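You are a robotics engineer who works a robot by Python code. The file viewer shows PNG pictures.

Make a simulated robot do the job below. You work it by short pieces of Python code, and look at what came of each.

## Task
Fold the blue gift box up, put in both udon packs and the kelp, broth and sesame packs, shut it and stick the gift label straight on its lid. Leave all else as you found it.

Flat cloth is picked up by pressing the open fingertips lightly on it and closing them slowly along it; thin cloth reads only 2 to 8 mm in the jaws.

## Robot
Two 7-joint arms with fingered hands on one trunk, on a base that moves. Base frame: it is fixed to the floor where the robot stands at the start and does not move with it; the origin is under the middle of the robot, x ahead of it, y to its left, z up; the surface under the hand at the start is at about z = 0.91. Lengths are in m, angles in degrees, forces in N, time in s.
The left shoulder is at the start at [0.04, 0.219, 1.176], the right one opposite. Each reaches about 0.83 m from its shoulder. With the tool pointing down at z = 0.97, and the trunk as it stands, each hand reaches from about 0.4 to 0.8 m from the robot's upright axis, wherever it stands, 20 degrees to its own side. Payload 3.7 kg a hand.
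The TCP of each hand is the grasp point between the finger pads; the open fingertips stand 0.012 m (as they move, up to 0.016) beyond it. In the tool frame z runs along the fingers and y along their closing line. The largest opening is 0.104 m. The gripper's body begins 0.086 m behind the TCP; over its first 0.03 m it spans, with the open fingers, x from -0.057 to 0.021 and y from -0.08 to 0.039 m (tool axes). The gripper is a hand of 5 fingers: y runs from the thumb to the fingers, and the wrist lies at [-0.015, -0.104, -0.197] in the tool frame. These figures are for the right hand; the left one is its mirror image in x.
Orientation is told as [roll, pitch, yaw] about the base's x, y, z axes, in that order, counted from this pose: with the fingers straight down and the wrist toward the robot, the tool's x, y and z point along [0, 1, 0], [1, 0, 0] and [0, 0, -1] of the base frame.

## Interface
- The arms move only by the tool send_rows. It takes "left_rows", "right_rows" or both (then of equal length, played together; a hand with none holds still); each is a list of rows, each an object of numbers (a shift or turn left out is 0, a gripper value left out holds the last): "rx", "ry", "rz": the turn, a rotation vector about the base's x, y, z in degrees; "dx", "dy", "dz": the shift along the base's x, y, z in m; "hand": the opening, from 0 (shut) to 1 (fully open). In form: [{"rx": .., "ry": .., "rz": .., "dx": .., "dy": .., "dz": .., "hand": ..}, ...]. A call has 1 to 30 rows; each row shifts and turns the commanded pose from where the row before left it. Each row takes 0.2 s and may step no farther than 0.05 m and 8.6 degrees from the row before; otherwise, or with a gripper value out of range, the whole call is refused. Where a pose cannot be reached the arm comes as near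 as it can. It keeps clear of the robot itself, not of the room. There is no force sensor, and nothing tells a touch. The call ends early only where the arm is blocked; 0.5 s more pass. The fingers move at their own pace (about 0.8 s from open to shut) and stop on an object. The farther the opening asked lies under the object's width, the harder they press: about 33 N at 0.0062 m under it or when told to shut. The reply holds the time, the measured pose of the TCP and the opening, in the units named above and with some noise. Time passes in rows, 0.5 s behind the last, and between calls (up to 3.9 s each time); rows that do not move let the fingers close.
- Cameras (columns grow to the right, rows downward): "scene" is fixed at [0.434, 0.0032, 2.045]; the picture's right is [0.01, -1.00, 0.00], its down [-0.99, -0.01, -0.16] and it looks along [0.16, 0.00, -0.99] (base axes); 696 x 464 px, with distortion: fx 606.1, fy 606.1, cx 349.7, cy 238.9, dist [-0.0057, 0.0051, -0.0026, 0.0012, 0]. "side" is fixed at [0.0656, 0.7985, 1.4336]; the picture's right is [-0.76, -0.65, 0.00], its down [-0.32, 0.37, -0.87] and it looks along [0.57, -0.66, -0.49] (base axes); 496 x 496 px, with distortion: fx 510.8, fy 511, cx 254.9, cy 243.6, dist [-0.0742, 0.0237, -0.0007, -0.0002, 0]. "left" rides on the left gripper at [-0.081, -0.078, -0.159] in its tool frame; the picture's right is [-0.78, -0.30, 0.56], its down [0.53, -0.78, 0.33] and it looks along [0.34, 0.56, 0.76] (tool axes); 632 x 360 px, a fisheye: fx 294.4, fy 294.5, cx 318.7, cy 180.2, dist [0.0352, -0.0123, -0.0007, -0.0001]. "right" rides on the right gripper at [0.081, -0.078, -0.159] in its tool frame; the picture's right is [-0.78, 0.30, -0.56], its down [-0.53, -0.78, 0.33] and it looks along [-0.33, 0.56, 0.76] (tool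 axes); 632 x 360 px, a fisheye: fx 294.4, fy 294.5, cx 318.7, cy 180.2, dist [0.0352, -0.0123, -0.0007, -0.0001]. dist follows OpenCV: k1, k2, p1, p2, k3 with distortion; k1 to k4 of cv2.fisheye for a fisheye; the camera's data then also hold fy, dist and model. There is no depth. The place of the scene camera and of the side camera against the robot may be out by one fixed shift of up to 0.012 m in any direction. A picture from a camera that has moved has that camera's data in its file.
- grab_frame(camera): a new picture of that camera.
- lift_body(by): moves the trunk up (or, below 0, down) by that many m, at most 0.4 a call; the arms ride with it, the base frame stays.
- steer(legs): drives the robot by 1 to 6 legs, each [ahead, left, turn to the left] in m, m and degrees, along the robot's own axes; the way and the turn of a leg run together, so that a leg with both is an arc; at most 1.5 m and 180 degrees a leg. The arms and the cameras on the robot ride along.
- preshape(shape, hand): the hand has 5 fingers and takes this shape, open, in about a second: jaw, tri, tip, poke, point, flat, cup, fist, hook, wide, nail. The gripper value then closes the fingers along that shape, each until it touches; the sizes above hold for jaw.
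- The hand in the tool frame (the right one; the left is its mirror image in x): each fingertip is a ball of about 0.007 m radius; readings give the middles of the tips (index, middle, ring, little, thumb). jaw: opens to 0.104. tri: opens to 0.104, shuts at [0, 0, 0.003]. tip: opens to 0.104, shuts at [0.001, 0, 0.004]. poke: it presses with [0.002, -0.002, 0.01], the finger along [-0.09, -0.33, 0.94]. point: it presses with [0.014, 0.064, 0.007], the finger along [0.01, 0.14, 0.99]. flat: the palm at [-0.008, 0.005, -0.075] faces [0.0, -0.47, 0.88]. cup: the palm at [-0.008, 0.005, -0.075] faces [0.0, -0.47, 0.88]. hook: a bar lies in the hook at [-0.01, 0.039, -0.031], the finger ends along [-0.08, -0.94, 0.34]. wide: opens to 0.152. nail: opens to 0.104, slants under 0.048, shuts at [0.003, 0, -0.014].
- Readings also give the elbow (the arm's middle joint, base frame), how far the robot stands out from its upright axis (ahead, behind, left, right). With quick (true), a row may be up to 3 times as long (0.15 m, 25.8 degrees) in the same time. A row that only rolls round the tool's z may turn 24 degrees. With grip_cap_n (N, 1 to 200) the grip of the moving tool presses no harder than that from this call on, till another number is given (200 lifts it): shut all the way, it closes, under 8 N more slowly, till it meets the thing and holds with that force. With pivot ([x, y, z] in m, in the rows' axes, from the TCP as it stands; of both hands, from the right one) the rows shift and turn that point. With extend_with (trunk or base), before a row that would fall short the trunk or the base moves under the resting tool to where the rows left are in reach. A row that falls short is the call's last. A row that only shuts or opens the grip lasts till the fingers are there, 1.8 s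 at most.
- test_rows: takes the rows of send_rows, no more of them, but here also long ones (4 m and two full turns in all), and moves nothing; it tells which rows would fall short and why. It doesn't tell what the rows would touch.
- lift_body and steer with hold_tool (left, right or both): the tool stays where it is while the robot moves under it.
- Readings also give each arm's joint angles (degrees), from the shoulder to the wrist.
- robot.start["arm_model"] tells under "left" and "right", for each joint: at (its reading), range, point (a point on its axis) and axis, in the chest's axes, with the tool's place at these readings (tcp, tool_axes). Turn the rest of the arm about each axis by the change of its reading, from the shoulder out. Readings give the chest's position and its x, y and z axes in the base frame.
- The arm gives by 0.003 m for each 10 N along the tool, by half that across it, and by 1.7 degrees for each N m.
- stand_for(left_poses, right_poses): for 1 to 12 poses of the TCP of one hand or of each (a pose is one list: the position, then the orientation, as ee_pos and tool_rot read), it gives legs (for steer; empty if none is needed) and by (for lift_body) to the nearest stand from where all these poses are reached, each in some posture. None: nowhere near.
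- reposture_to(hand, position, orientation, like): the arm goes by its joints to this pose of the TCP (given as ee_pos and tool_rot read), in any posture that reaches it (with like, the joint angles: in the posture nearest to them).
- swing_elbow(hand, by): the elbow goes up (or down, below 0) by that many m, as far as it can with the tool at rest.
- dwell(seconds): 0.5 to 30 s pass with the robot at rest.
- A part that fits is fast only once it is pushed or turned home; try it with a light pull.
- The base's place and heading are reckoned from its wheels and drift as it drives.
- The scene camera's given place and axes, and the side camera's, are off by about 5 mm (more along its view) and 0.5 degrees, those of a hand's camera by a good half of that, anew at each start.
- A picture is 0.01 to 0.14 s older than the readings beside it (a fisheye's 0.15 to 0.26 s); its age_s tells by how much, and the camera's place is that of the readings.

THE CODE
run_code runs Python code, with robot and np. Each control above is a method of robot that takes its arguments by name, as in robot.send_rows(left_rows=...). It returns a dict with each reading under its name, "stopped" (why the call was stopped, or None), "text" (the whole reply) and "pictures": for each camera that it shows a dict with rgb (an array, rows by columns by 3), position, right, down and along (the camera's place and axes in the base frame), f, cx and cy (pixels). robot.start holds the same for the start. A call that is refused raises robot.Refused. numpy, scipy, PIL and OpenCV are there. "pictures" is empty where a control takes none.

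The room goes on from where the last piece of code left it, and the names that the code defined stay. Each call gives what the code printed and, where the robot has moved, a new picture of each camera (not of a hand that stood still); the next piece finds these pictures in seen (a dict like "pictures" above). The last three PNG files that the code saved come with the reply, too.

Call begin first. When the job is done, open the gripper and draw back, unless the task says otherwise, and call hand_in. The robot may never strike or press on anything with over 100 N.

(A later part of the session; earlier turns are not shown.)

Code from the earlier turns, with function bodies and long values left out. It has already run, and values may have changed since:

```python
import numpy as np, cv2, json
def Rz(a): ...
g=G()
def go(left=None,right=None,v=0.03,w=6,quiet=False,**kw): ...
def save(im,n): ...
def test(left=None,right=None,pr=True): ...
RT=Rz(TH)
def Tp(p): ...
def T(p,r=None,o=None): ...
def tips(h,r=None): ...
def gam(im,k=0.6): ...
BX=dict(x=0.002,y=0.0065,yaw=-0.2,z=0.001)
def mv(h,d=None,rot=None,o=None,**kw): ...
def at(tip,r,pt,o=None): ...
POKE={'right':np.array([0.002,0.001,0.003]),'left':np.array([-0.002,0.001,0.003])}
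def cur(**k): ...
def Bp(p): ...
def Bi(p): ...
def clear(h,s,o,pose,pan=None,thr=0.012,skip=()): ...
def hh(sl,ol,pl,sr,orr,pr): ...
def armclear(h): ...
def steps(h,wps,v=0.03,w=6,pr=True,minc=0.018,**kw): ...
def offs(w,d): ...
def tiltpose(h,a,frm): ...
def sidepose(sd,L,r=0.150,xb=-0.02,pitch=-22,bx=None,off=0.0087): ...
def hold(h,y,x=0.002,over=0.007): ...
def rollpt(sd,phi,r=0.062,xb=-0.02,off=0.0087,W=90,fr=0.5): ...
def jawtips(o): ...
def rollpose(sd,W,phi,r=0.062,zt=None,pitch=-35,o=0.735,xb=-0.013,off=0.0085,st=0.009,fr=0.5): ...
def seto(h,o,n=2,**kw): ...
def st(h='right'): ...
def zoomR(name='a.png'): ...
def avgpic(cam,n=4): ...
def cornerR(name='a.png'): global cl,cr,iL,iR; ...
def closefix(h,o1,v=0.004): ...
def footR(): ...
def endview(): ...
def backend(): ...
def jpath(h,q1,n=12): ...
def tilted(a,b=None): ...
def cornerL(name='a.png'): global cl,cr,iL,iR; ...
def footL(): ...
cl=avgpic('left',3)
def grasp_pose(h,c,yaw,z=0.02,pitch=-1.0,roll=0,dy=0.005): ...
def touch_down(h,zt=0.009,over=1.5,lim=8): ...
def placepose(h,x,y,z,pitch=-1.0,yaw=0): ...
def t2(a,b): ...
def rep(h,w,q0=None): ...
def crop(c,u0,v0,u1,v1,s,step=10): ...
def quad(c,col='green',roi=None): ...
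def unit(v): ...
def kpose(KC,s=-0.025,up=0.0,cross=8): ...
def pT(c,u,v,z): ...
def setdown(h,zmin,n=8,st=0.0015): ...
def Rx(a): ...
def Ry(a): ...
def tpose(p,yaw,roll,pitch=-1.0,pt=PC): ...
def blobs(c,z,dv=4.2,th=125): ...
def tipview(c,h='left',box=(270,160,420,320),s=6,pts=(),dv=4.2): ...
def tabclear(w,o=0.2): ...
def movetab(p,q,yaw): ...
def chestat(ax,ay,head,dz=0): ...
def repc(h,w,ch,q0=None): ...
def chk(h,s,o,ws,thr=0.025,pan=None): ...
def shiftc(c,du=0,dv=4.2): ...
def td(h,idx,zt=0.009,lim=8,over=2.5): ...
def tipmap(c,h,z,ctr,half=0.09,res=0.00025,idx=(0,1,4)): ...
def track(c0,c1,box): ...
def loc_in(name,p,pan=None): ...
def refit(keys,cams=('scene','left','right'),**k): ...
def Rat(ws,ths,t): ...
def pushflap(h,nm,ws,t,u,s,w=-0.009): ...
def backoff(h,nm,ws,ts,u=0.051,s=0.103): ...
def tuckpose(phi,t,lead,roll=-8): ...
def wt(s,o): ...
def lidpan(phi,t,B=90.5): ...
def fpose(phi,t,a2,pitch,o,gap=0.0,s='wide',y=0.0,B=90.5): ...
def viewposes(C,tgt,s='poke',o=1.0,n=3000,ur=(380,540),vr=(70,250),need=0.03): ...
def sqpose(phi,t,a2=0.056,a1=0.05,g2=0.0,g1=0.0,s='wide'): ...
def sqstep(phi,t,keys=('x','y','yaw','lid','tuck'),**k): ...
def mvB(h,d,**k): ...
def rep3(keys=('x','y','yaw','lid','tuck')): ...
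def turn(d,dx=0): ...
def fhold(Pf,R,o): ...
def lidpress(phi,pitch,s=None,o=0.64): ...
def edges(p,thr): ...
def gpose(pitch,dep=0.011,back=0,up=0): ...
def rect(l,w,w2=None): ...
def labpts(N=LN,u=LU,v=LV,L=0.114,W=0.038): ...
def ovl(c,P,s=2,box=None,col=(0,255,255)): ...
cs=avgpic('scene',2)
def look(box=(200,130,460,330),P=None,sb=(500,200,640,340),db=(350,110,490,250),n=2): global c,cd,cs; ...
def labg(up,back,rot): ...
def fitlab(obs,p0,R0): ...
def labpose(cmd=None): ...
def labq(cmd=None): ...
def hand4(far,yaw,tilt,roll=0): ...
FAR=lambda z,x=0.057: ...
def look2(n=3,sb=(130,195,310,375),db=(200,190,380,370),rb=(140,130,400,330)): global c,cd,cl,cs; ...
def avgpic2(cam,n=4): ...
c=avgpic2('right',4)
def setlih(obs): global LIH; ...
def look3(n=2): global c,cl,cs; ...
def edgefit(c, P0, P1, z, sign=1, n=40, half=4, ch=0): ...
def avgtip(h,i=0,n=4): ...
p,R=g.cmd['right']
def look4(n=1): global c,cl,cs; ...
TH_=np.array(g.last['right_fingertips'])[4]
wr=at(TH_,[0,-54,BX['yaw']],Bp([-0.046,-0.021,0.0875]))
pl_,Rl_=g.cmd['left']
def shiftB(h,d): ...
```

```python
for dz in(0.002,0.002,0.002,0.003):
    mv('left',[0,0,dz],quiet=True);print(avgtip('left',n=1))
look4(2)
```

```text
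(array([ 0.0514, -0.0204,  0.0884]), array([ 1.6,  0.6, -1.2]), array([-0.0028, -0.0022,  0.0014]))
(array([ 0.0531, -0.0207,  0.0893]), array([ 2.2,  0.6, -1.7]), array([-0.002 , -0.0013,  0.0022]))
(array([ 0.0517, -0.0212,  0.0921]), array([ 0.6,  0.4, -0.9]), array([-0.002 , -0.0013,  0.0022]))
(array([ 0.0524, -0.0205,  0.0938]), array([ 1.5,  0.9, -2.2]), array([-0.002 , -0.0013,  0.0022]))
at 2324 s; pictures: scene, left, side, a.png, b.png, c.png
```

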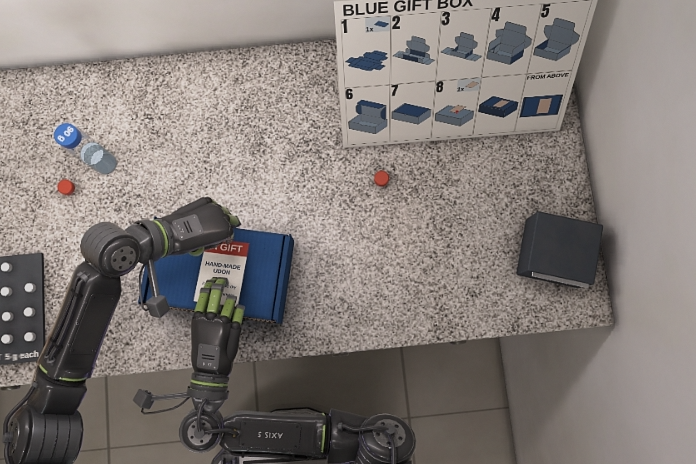

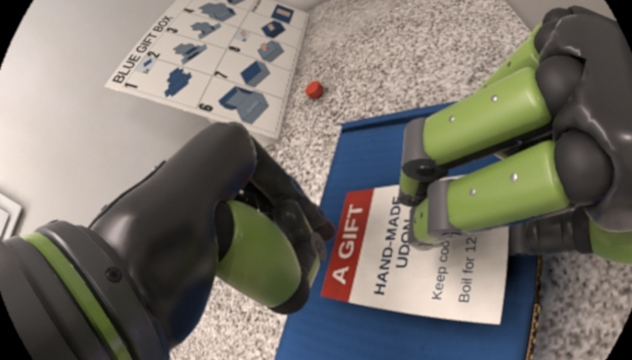

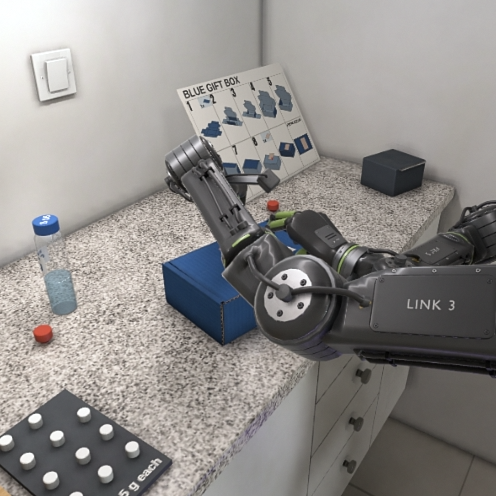

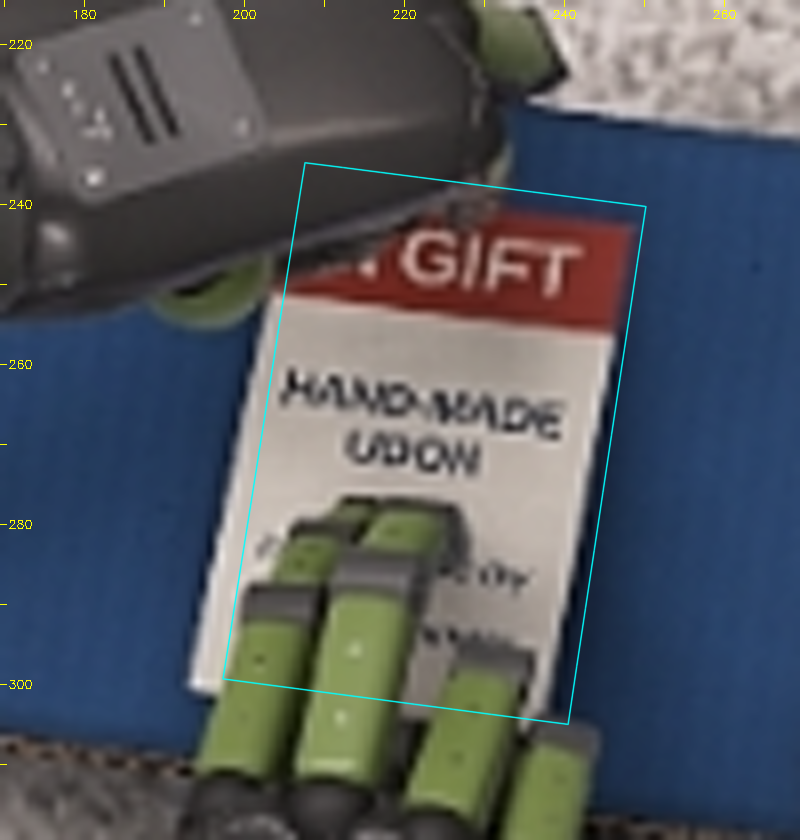

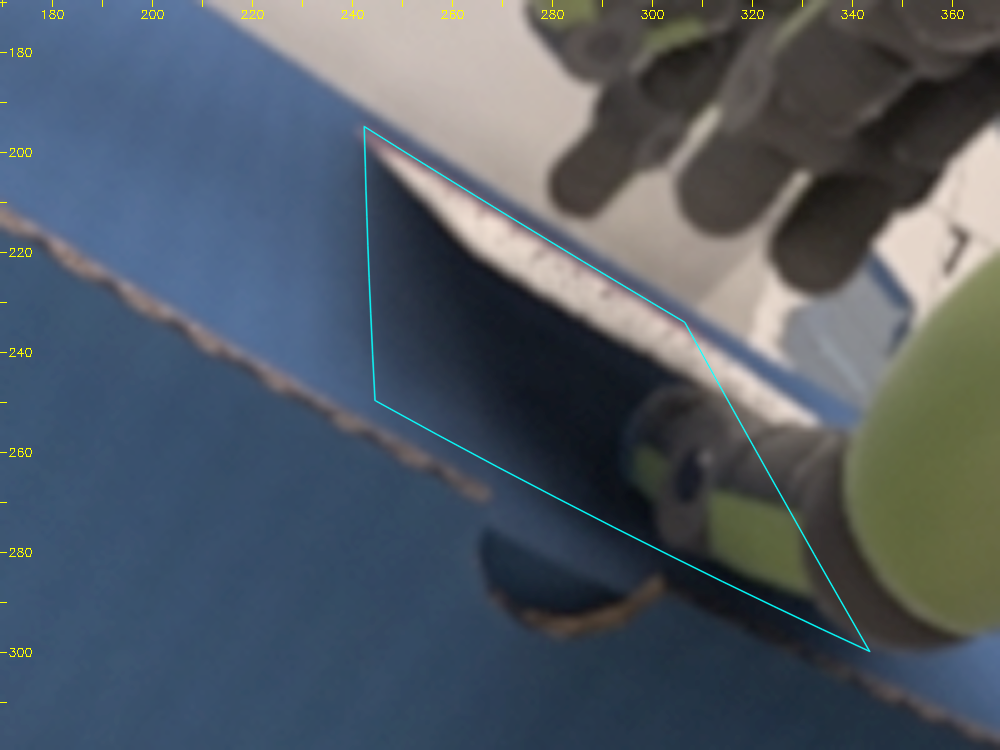

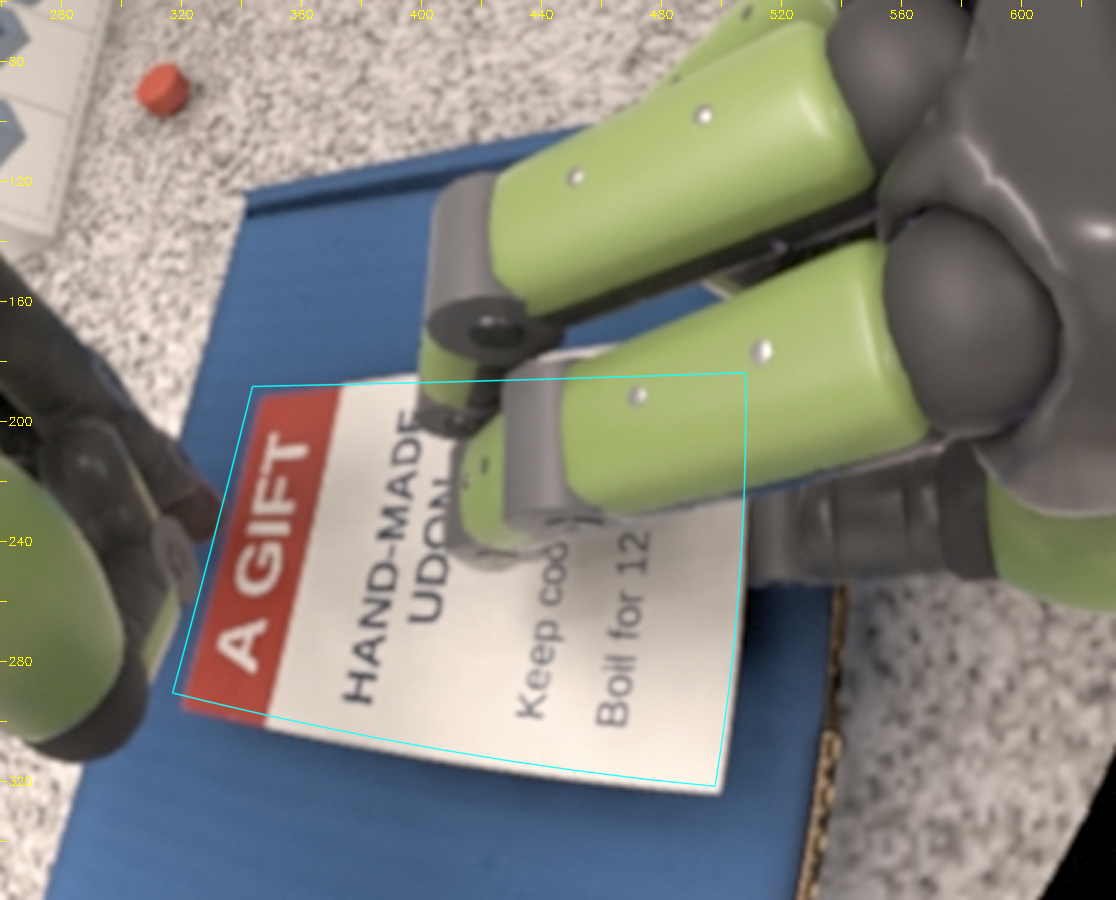

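```python
cs0=cs
go(right=shiftB('right',[0.0045,0,0.001]),v=0.0015)
print(Bi(tips('right')[4]))
look4(2)
```

```text
right pos [0.5202 0.2363 1.0136] rot [-0.3, -54.3, -6.6] err mm [-1.1  0.7 -1.4] [-0.2 -0.3  0. ] w 0.0192
[-0.0398 -0.0225  0.0869]
at 2326 s; pictures: scene, right, side, a.png, b.png, c.png
```

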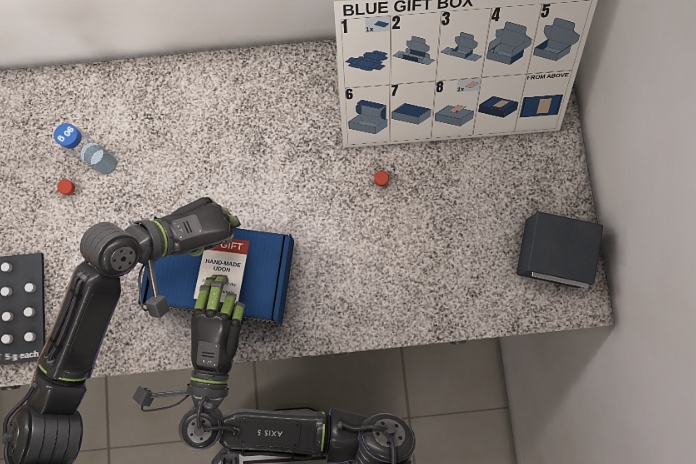

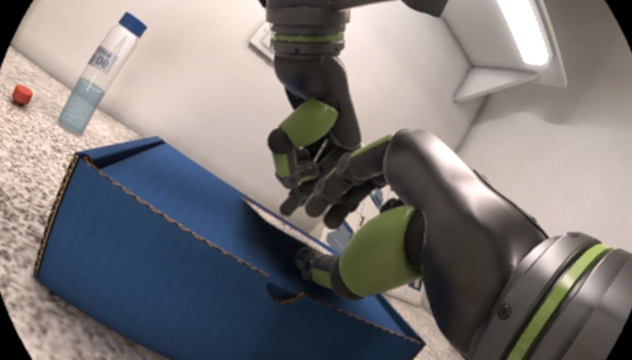

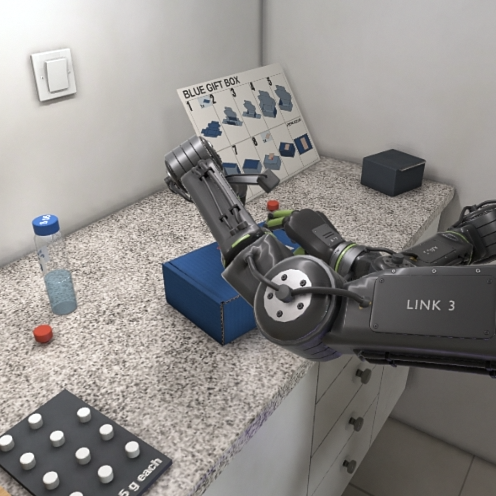

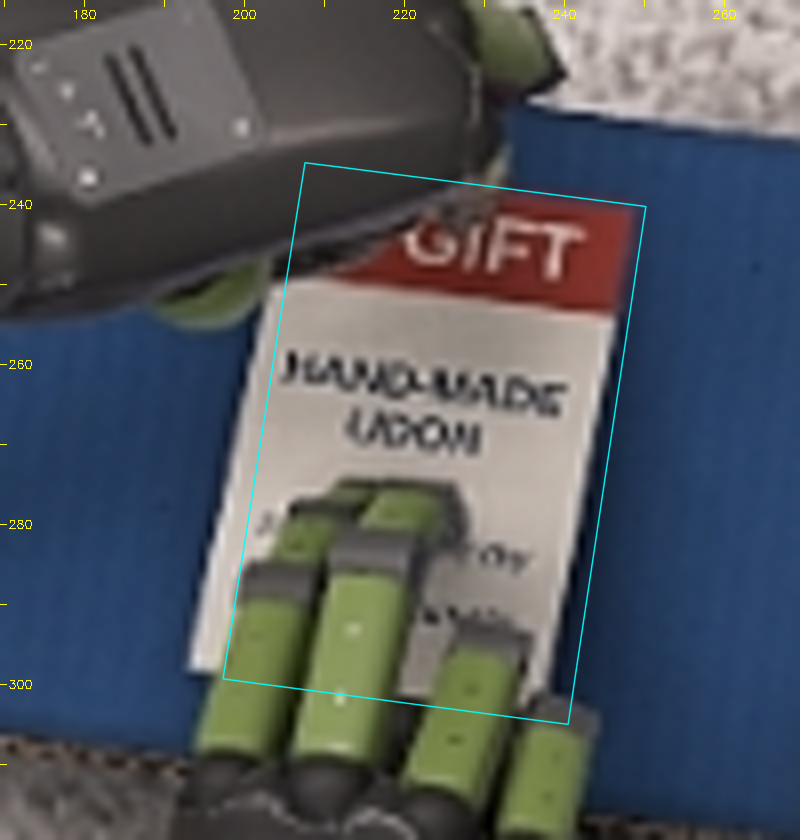

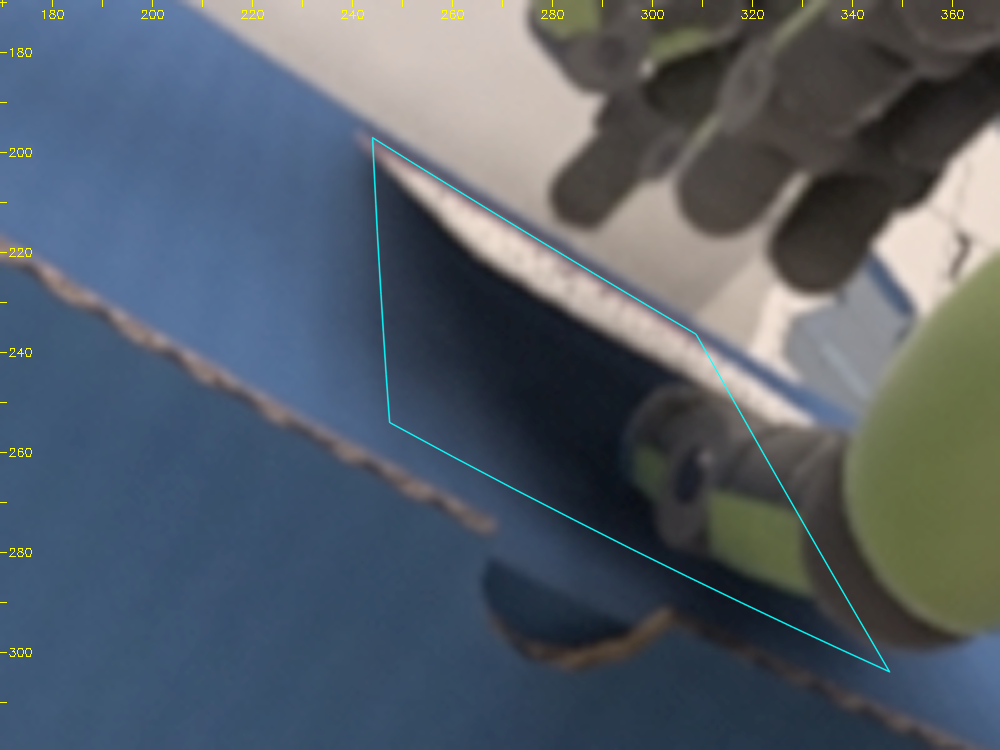

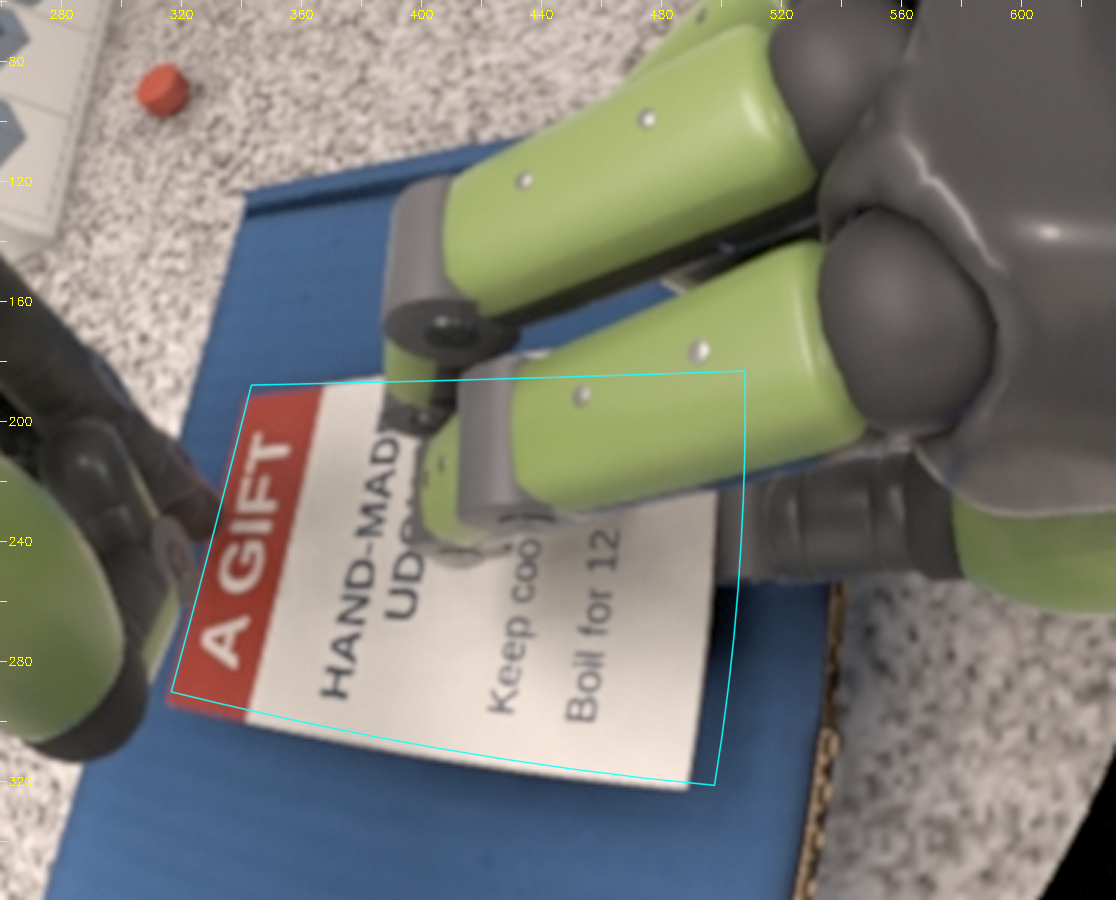

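```python
LROT=[0,-19,-70]
wl=at(POKE['left'],LROT,Bp([0.0475,-0.0175,0.095]))
print(hh('poke',1,wl,'tri',0.2,g.cmd['right']),clear('left','poke',1,wl,cur(),0.02),repc('left',wl,None))
go(left=wl,v=0.003,w=3);print(avgtip('left',n=1))
for dz in(0.003,0.0015,0.0012,0.001,0.001):
    mv('left',[0,0,-dz],quiet=True);a=avgtip('left',n=1);print(a,Bi(Tp(g.cmd['left'][0]+g.cmd['left'][1]@POKE['left'])).round(4))
look4(1)
```

```text
(35, 'th2', 'idx3') {'lid': 'idx3:8'} (array([ 62.,  13., -41.,  58.,  82., -63., -46.]), 0.0001, 'E', array([-0.305,  0.272,  0.188]), 'W', array([-0.046,  0.149,  0.25 ]), {})
left pos [0.6034 0.2346 1.0075] rot [0.1, -18.8, -63.8] err mm [ 2.  -0.1 -0. ] [ 0.2  0.  -0.2] w 0.0
(array([ 0.0481, -0.0153,  0.095 ]), array([ 1.9, -0.4, -0. ]), array([-0.002 , -0.0013,  0.0022]))
(array([ 0.0464, -0.0153,  0.0903]), array([ 0.3,  0.1, -1.7]), array([-0.002 , -0.0013,  0.0022])) [ 0.0475 -0.0175  0.092 ]
(array([ 0.0473, -0.0146,  0.09  ]), array([ 1.3,  0.5, -0.5]), array([-0.002 , -0.0013,  0.0022])) [ 0.0475 -0.0175  0.0905]
(array([ 0.0475, -0.0164,  0.0884]), array([ 1.1, -1.3, -0.9]), array([-0.002 , -0.0013,  0.0022])) [ 0.0475 -0.0175  0.0893]
(array([ 0.05  , -0.0189,  0.089 ]), array([ 1.4, -1. ,  0.2]), array([-0.0016,  0.0023,  0.0029])) [ 0.0475 -0.0175  0.0883]
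(array([ 0.049 , -0.0186,  0.0886]), array([ 1.6, -1.1,  0.8]), array([-0.0025,  0.0013,  0.0026])) [ 0.0475 -0.0175  0.0873]
at 2330 s; pictures: scene, left, side, a.png, b.png, c.png
```

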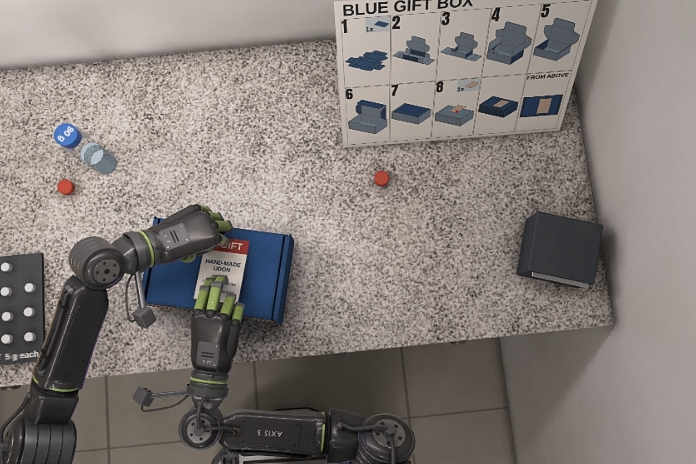

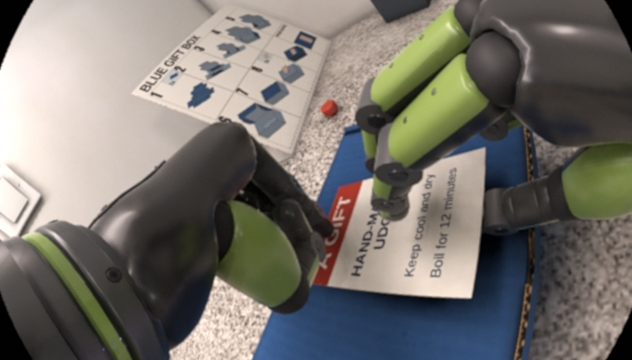

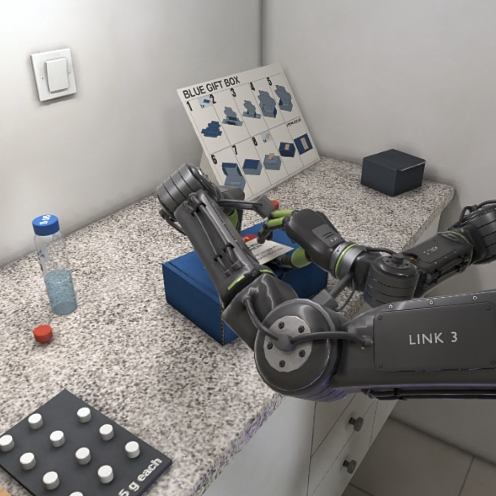

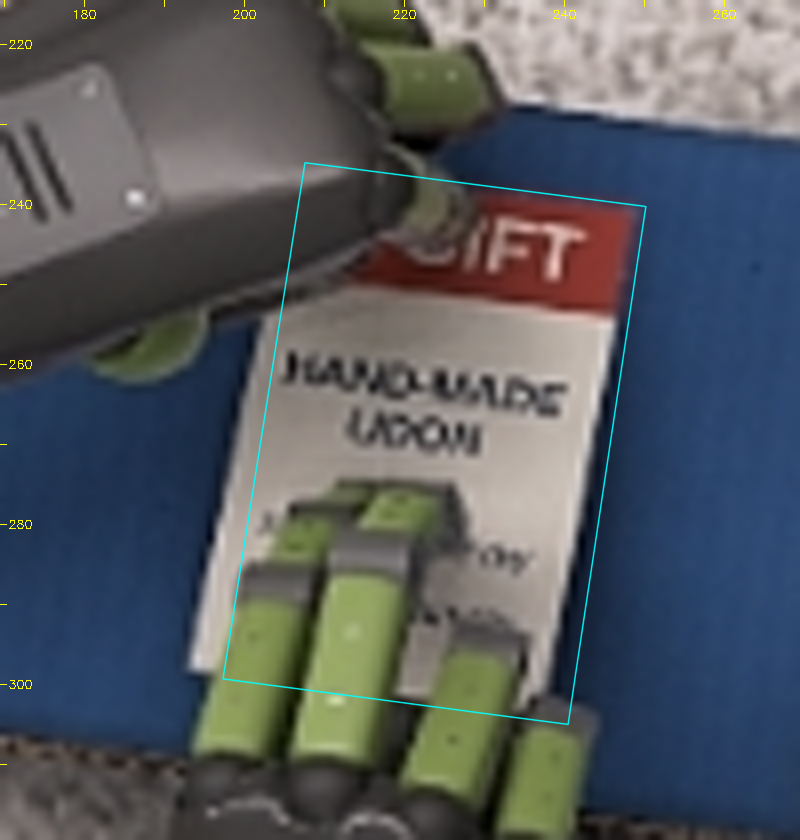

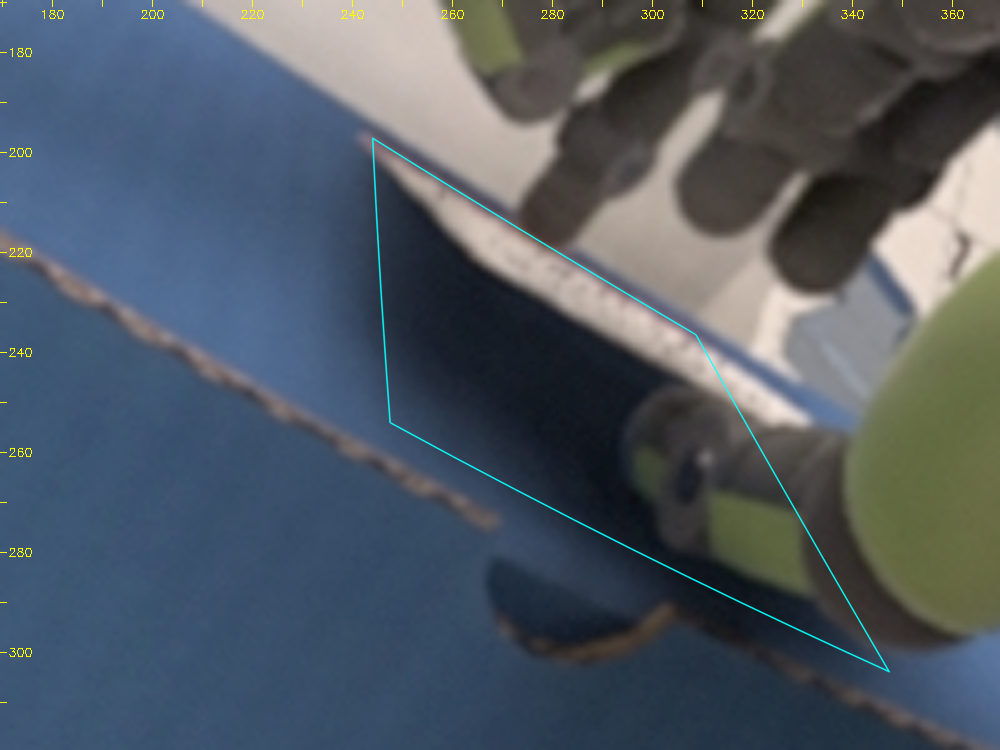

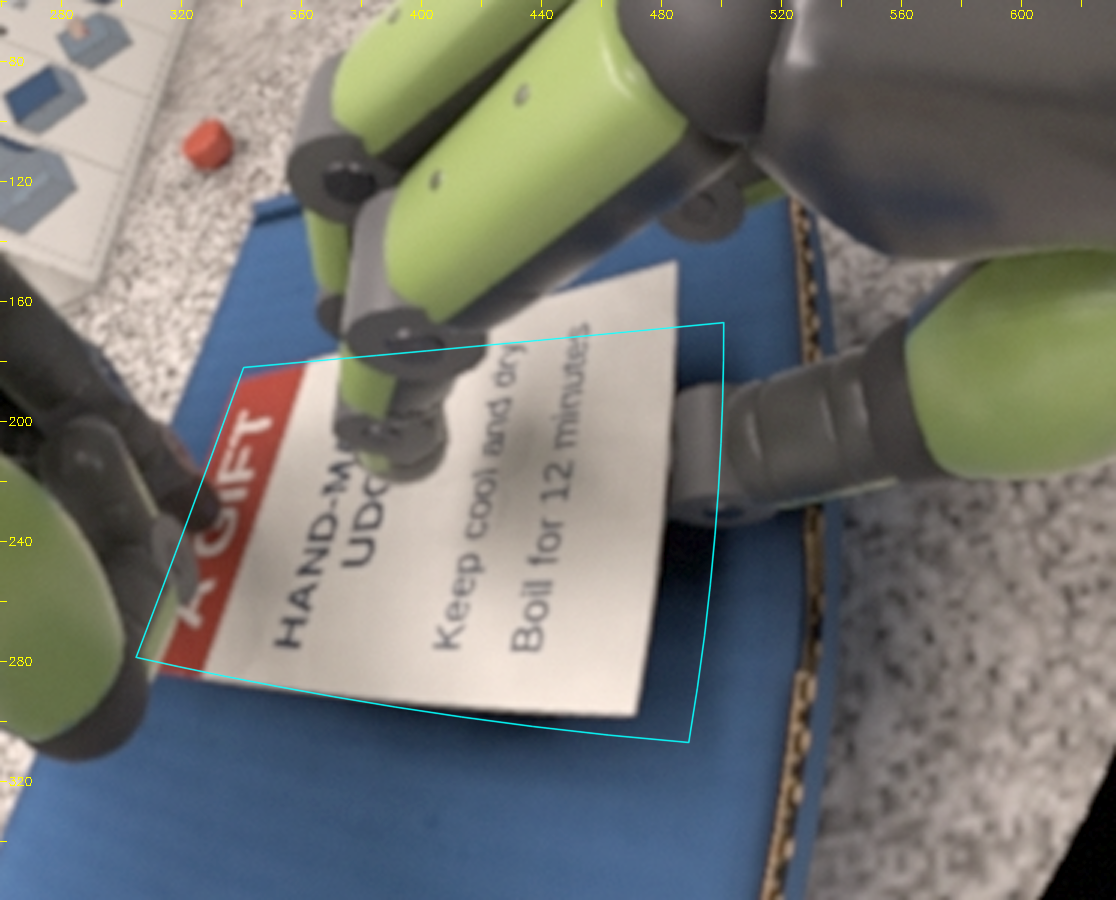

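```python
go(right=shiftB('right',[-0.011,0,0]),v=0.002)
print(Bi(tips('right')[4]),avgtip('left',n=1))
look4(1)
```

```text
right pos [0.5104 0.2367 1.014 ] rot [-0.3, -54.3, -6.6] err mm [ 0.1 -0.2 -1. ] [-0.2 -0.3  0. ] w 0.0192
[-0.0496 -0.0233  0.0873] (array([ 0.0489, -0.0187,  0.0886]), array([ 1.5, -1.2,  0.8]), array([-0.0025,  0.0013,  0.0026]))
at 2332 s; pictures: scene, right, side, a.png, b.png, c.png
```

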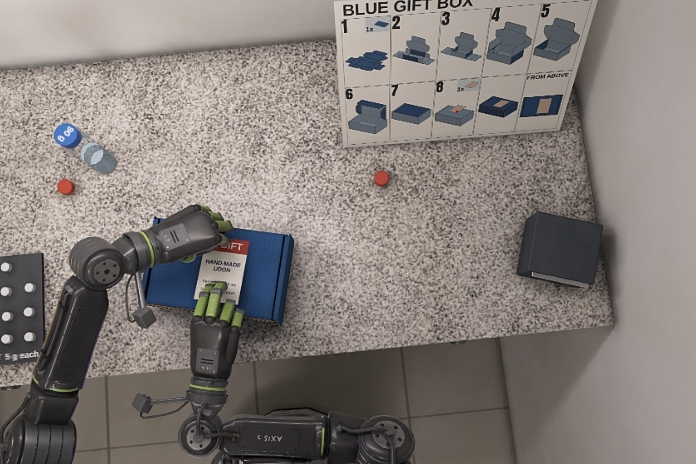

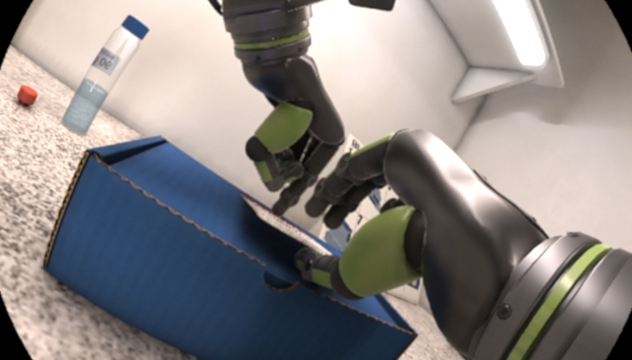

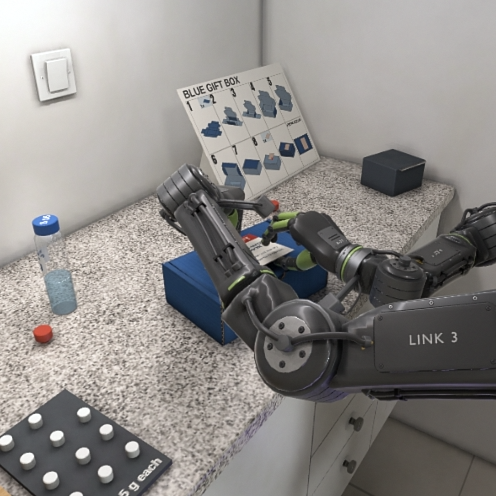

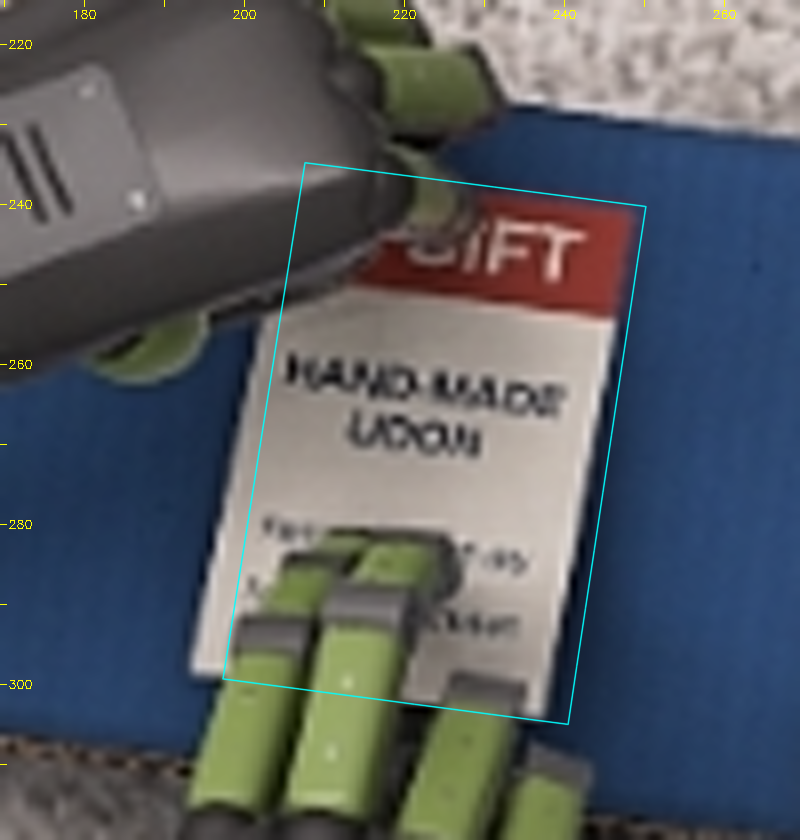

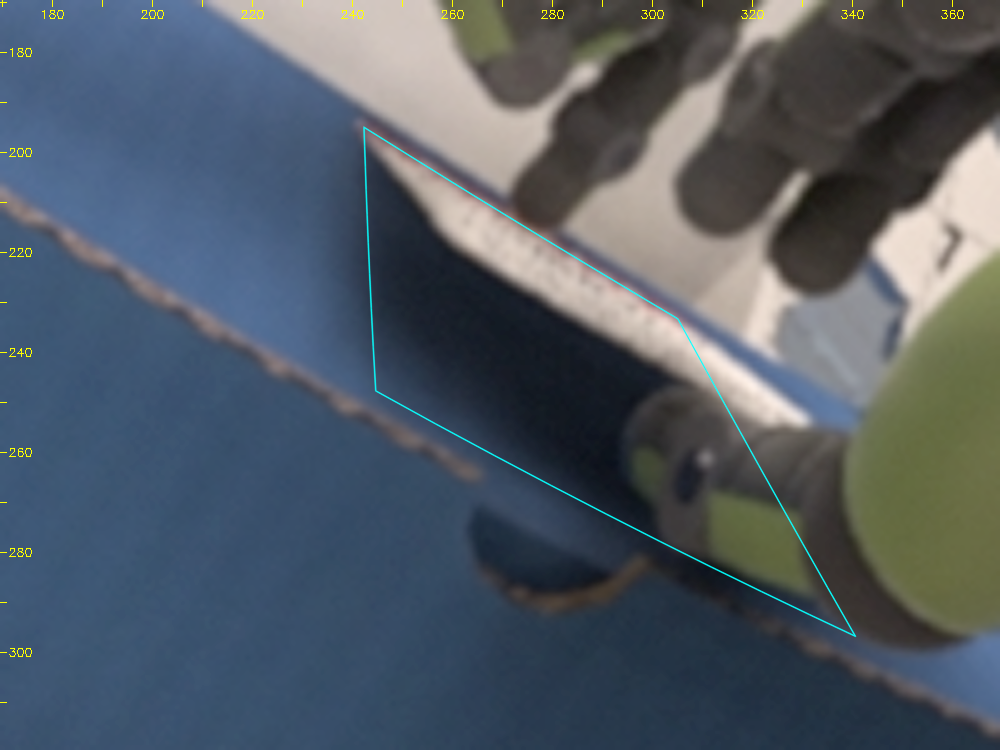

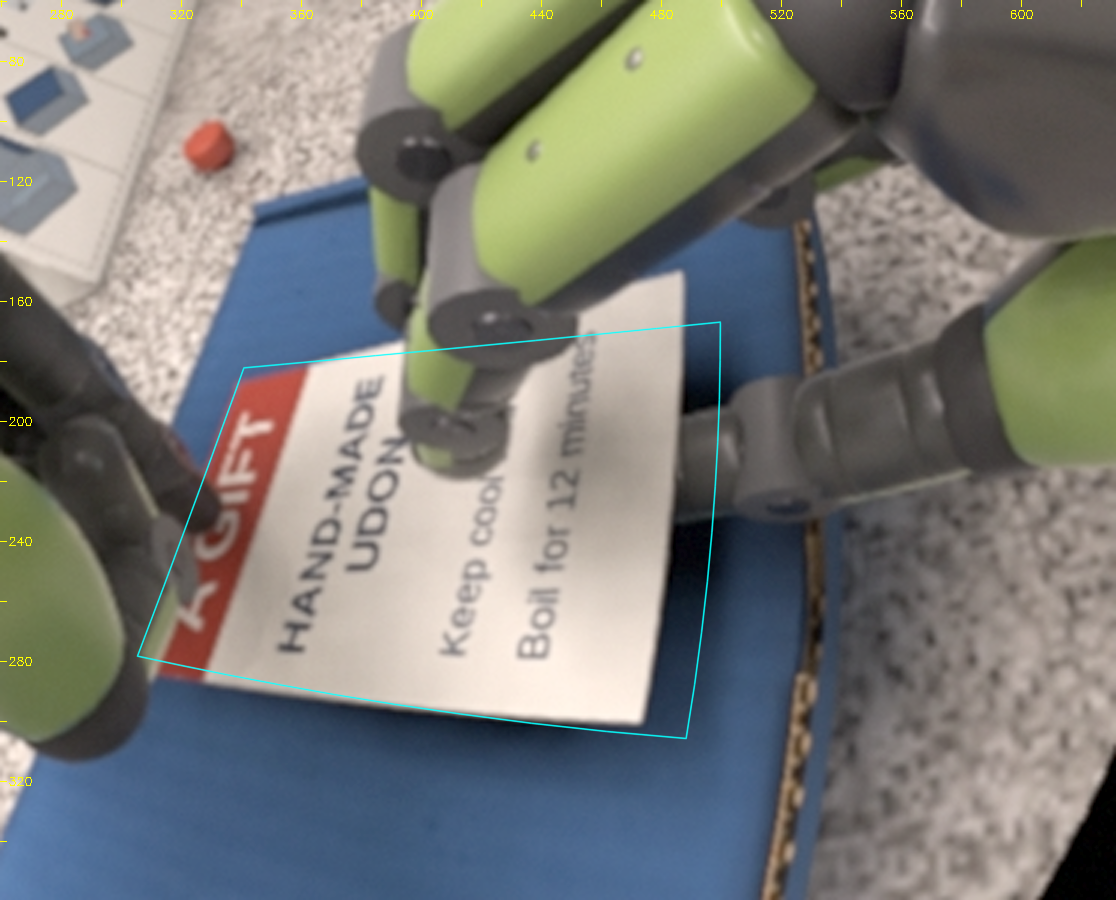

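```python
go(right=[shiftB('right',[-0.008,0,-0.0005]),shiftB('right',[-0.016,0,-0.0005]),shiftB('right',[-0.023,0,0.002])],left=[shiftB('left',[0,0,-0.0004]),shiftB('left',[0,0,-0.0012]),shiftB('left',[0,0,-0.0015])],v=0.0016)
print(Bi(tips('right')[4]),avgtip('left',n=1))
look4(2)
```

```text
left pos [0.603  0.2347 1.0003] rot [0.1, -19.1, -63.7] err mm [ 1.6 -0.   2. ] [-0.  -0.1 -0.1] w 0.0
right pos [0.4879 0.2402 1.0156] rot [-0.3, -54.3, -6.6] err mm [ 0.4  0.5 -1.4] [-0.2 -0.3  0. ] w 0.0191
[-0.0739 -0.023   0.0895] (array([ 0.0484, -0.0169,  0.0867]), array([ 1.5, -0.2,  2. ]), array([-0.0023,  0.    ,  0.0038]))
at 2335 s; pictures: scene, right, side, a.png, b.png, c.png
```

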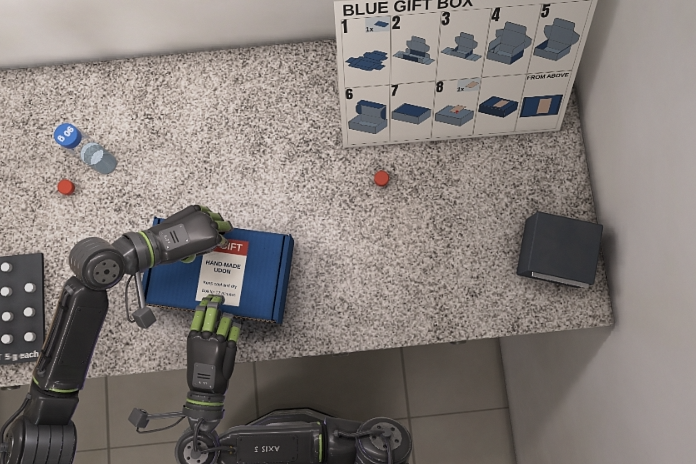

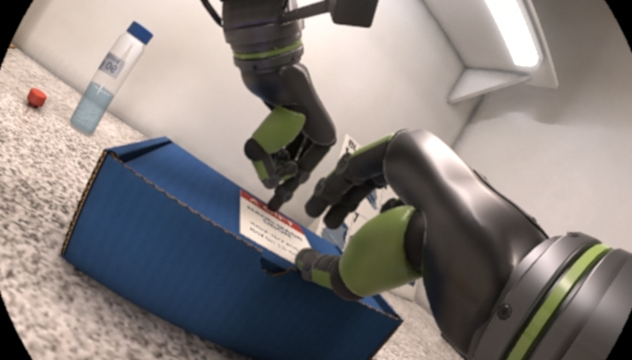

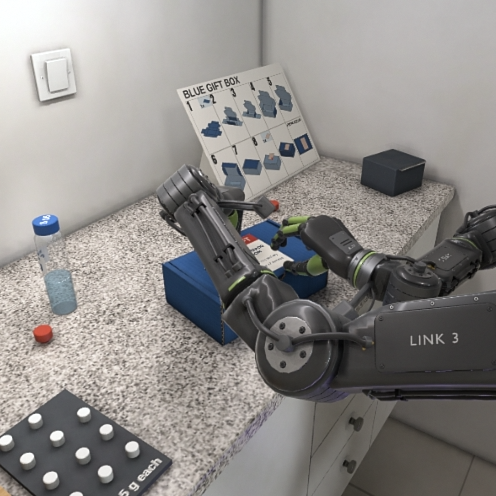

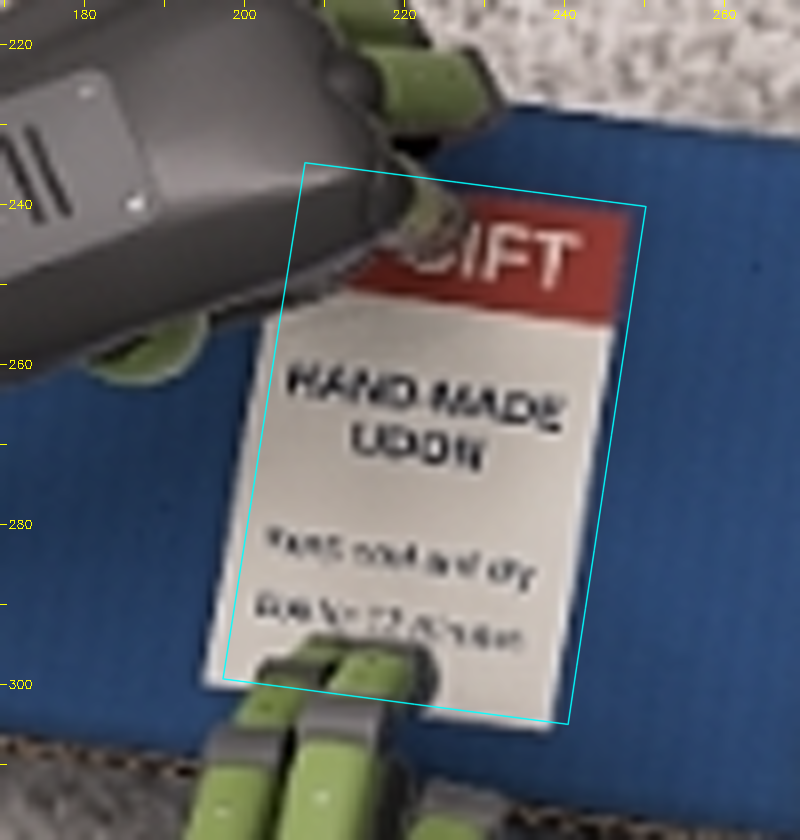

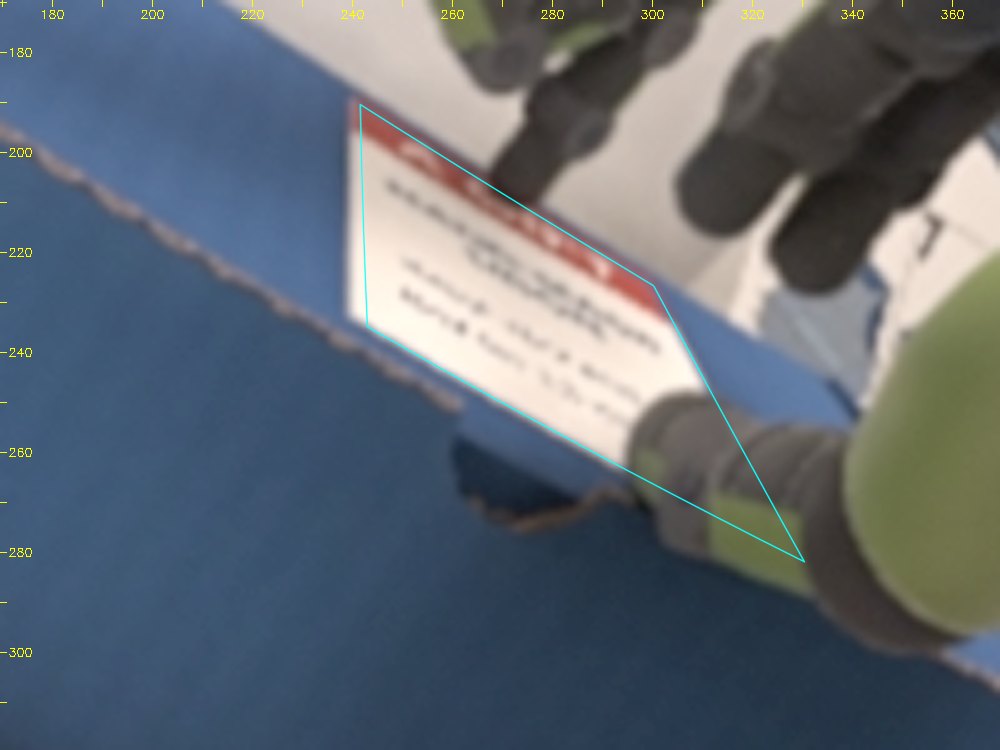

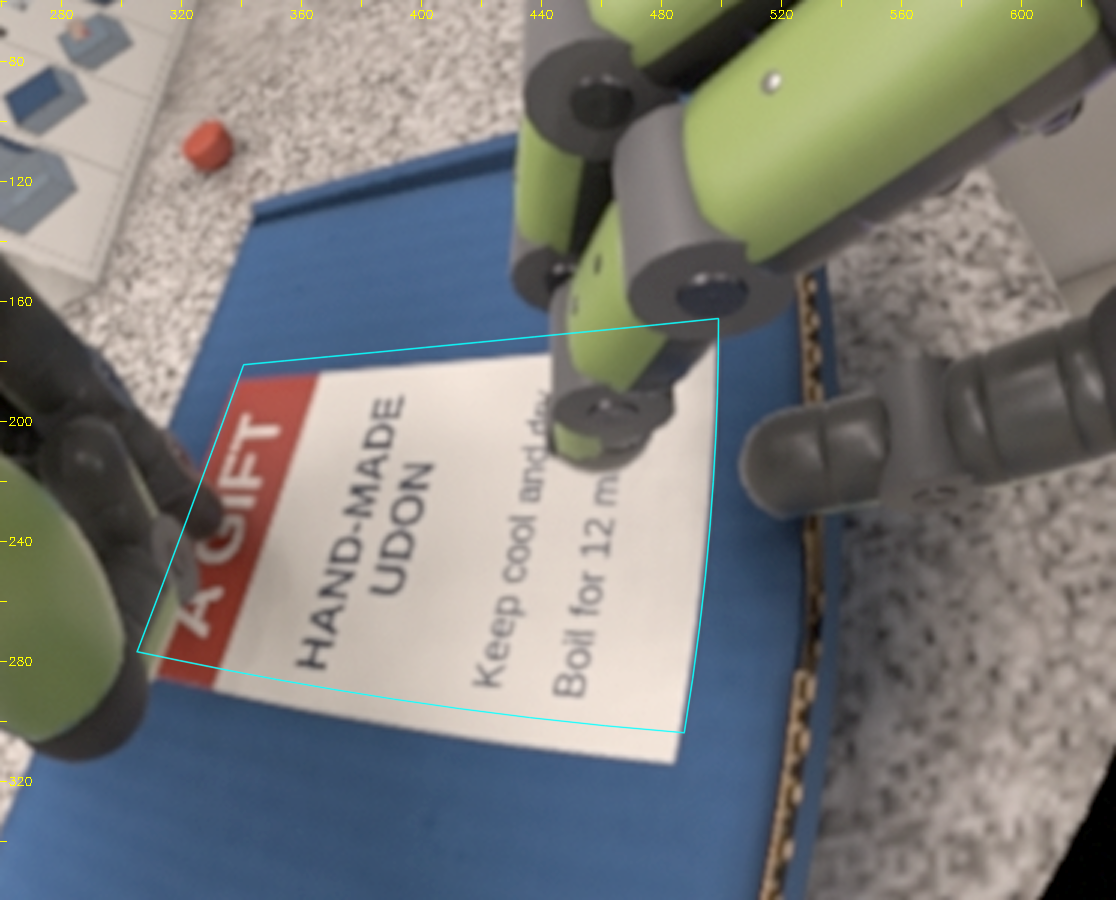

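```python
p,R=g.cmd['right']
wr=[shiftB('right',[-0.015,0,0.02]),T([-0.16,-0.06,0.17],[0,-50,-13]),T([-0.15,-0.2,0.2],[0,-40,-13])]
print([hh('poke',1,g.cmd['left'],'tri',0.2,w_) for w_ in wr]);chk('right','tri',0.2,wr,pan=cur(),thr=0.015)
steps('right',wr,v=0.02,w=4)
mv('left',[0,0,0.008],v=0.004,quiet=True)
go(left=at(POKE['left'],LROT,Bp([0.02,0.05,0.135])),v=0.02)
def labmeas(n=3,pr=True):
    global cs
    cs=avgpic('scene',n);zl=lambda x:0.0778+x*0.04
    Pq=lambda x,y:Bp([x,y,zl(x)])
    EL=edgefit(cs,Pq(-0.05,0.022),Pq(0.05,0.022),0);ER=edgefit(cs,Pq(-0.05,-0.054),Pq(0.05,-0.054),0)
    EN=edgefit(cs,Pq(-0.0575,0.015),Pq(-0.0575,-0.047),0);EF=edgefit(cs,Pq(0.0565,0.015),Pq(0.0565,-0.047),0)
    kl,kr=np.polyfit(EL[:,0],EL[:,1],1),np.polyfit(ER[:,0],ER[:,1],1)
    cb=dict(cs);rg=cs['rgb'].astype(float);cb['rgb']=np.clip(128+(rg[...,2:3]-rg[...,0:1])/(rg.sum(2,keepdims=True)+1)*300,0,255).repeat(3,2)
    E=edgefit(cb,Bp([0.077,0.02,0.081]),Bp([0.077,-0.105,0.081]),0);k=np.polyfit(E[:,1],E[:,0],1)
    ES=edgefit(cs,Pq(-0.06,-0.111),Pq(0.065,-0.111),0,half=2,ch=2);ks=np.polyfit(ES[:,0],ES[:,1],1)
    print('label y',round((kl[1]+kr[1])/2,4),'w',round(kl[1]-kr[1],4),'x',round((np.median(EN[:,0])+np.median(EF[:,0]))/2,4),'yaw',np.degrees([kl[0],kr[0]]).round(2),'| box back',round(k[1],4),round(-np.degrees(k[0]),2),'side',round(ks[1],4),round(np.degrees(ks[0]),2))
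labmeas()
save(crop(cs,130,200,310,340,6),'a.png')
```

```text
[(40, 'cam', 'idx1'), (110, 'cam', 'idx1'), (191, 'cam', 'cam')]
(array([  46.,    6.,  -80.,  105.,  -45., -100.,   76.]), 0.0, 'E', array([-0.377, -0.238,  0.103]), 'W', array([-0.35 ,  0.049,  0.158]), {})
(array([  47.,   17.,  -73.,  125.,  -38., -105.,   67.]), 0.0, 'E', array([-0.381, -0.3  ,  0.114]), 'W', array([-0.376, -0.026,  0.217]), {})
(array([ 46.,  42., -51., 137.,  -6., -96.,  64.]), 0.0, 'E', array([-0.429, -0.423,  0.159]), 'W', array([-0.355, -0.168,  0.284]), {})
{'F': (12, 'th3:12', array([-0.12,  0.01,  0.11]))}
every row is in reach
right fingertips at the last pose, as now bent (base frame): [[0.494, 0.035, 1.117], [0.492, 0.018, 1.117], [0.434, 0.008, 1.147], [0.428, -0.002, 1.151], [0.466, 0.03, 1.095]]
[  46.    6.  -80.  105.  -46. -100.   76.] [-0.38 -0.24  0.1 ] (np.float64(0.126), np.float64(0.408)) [-0.7  0.7 -2. ] [-0.2 -0.3  0. ]
[  42.   15.  -69.  125.  -42. -102.   63.] [-0.4  -0.29  0.09] (np.float64(0.141), np.float64(0.356)) [-0.9  1.  -1.1] [ 0.1 -0.3 -0.1]
[ 40.  37. -44. 138. -10. -96.  57.] [-0.44 -0.4   0.13] (np.float64(0.19), np.float64(0.24)) [-0.7 -0.4  0. ] [-0.1 -0.3  0.3]
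left pos [0.5833 0.3046 1.0444] rot [0.0, -19.2, -63.6] err mm [ 1.1 -0.4 -3.1] [-0.2 -0.1 -0.1] w 0.0
label y -0.0166 w 0.0764 x -0.0009 yaw [-0.53 -0.35] | box back 0.0764 -0.12 side -0.1133 -0.19
at 2343 s; pictures: scene, right, left, side, a.png
```

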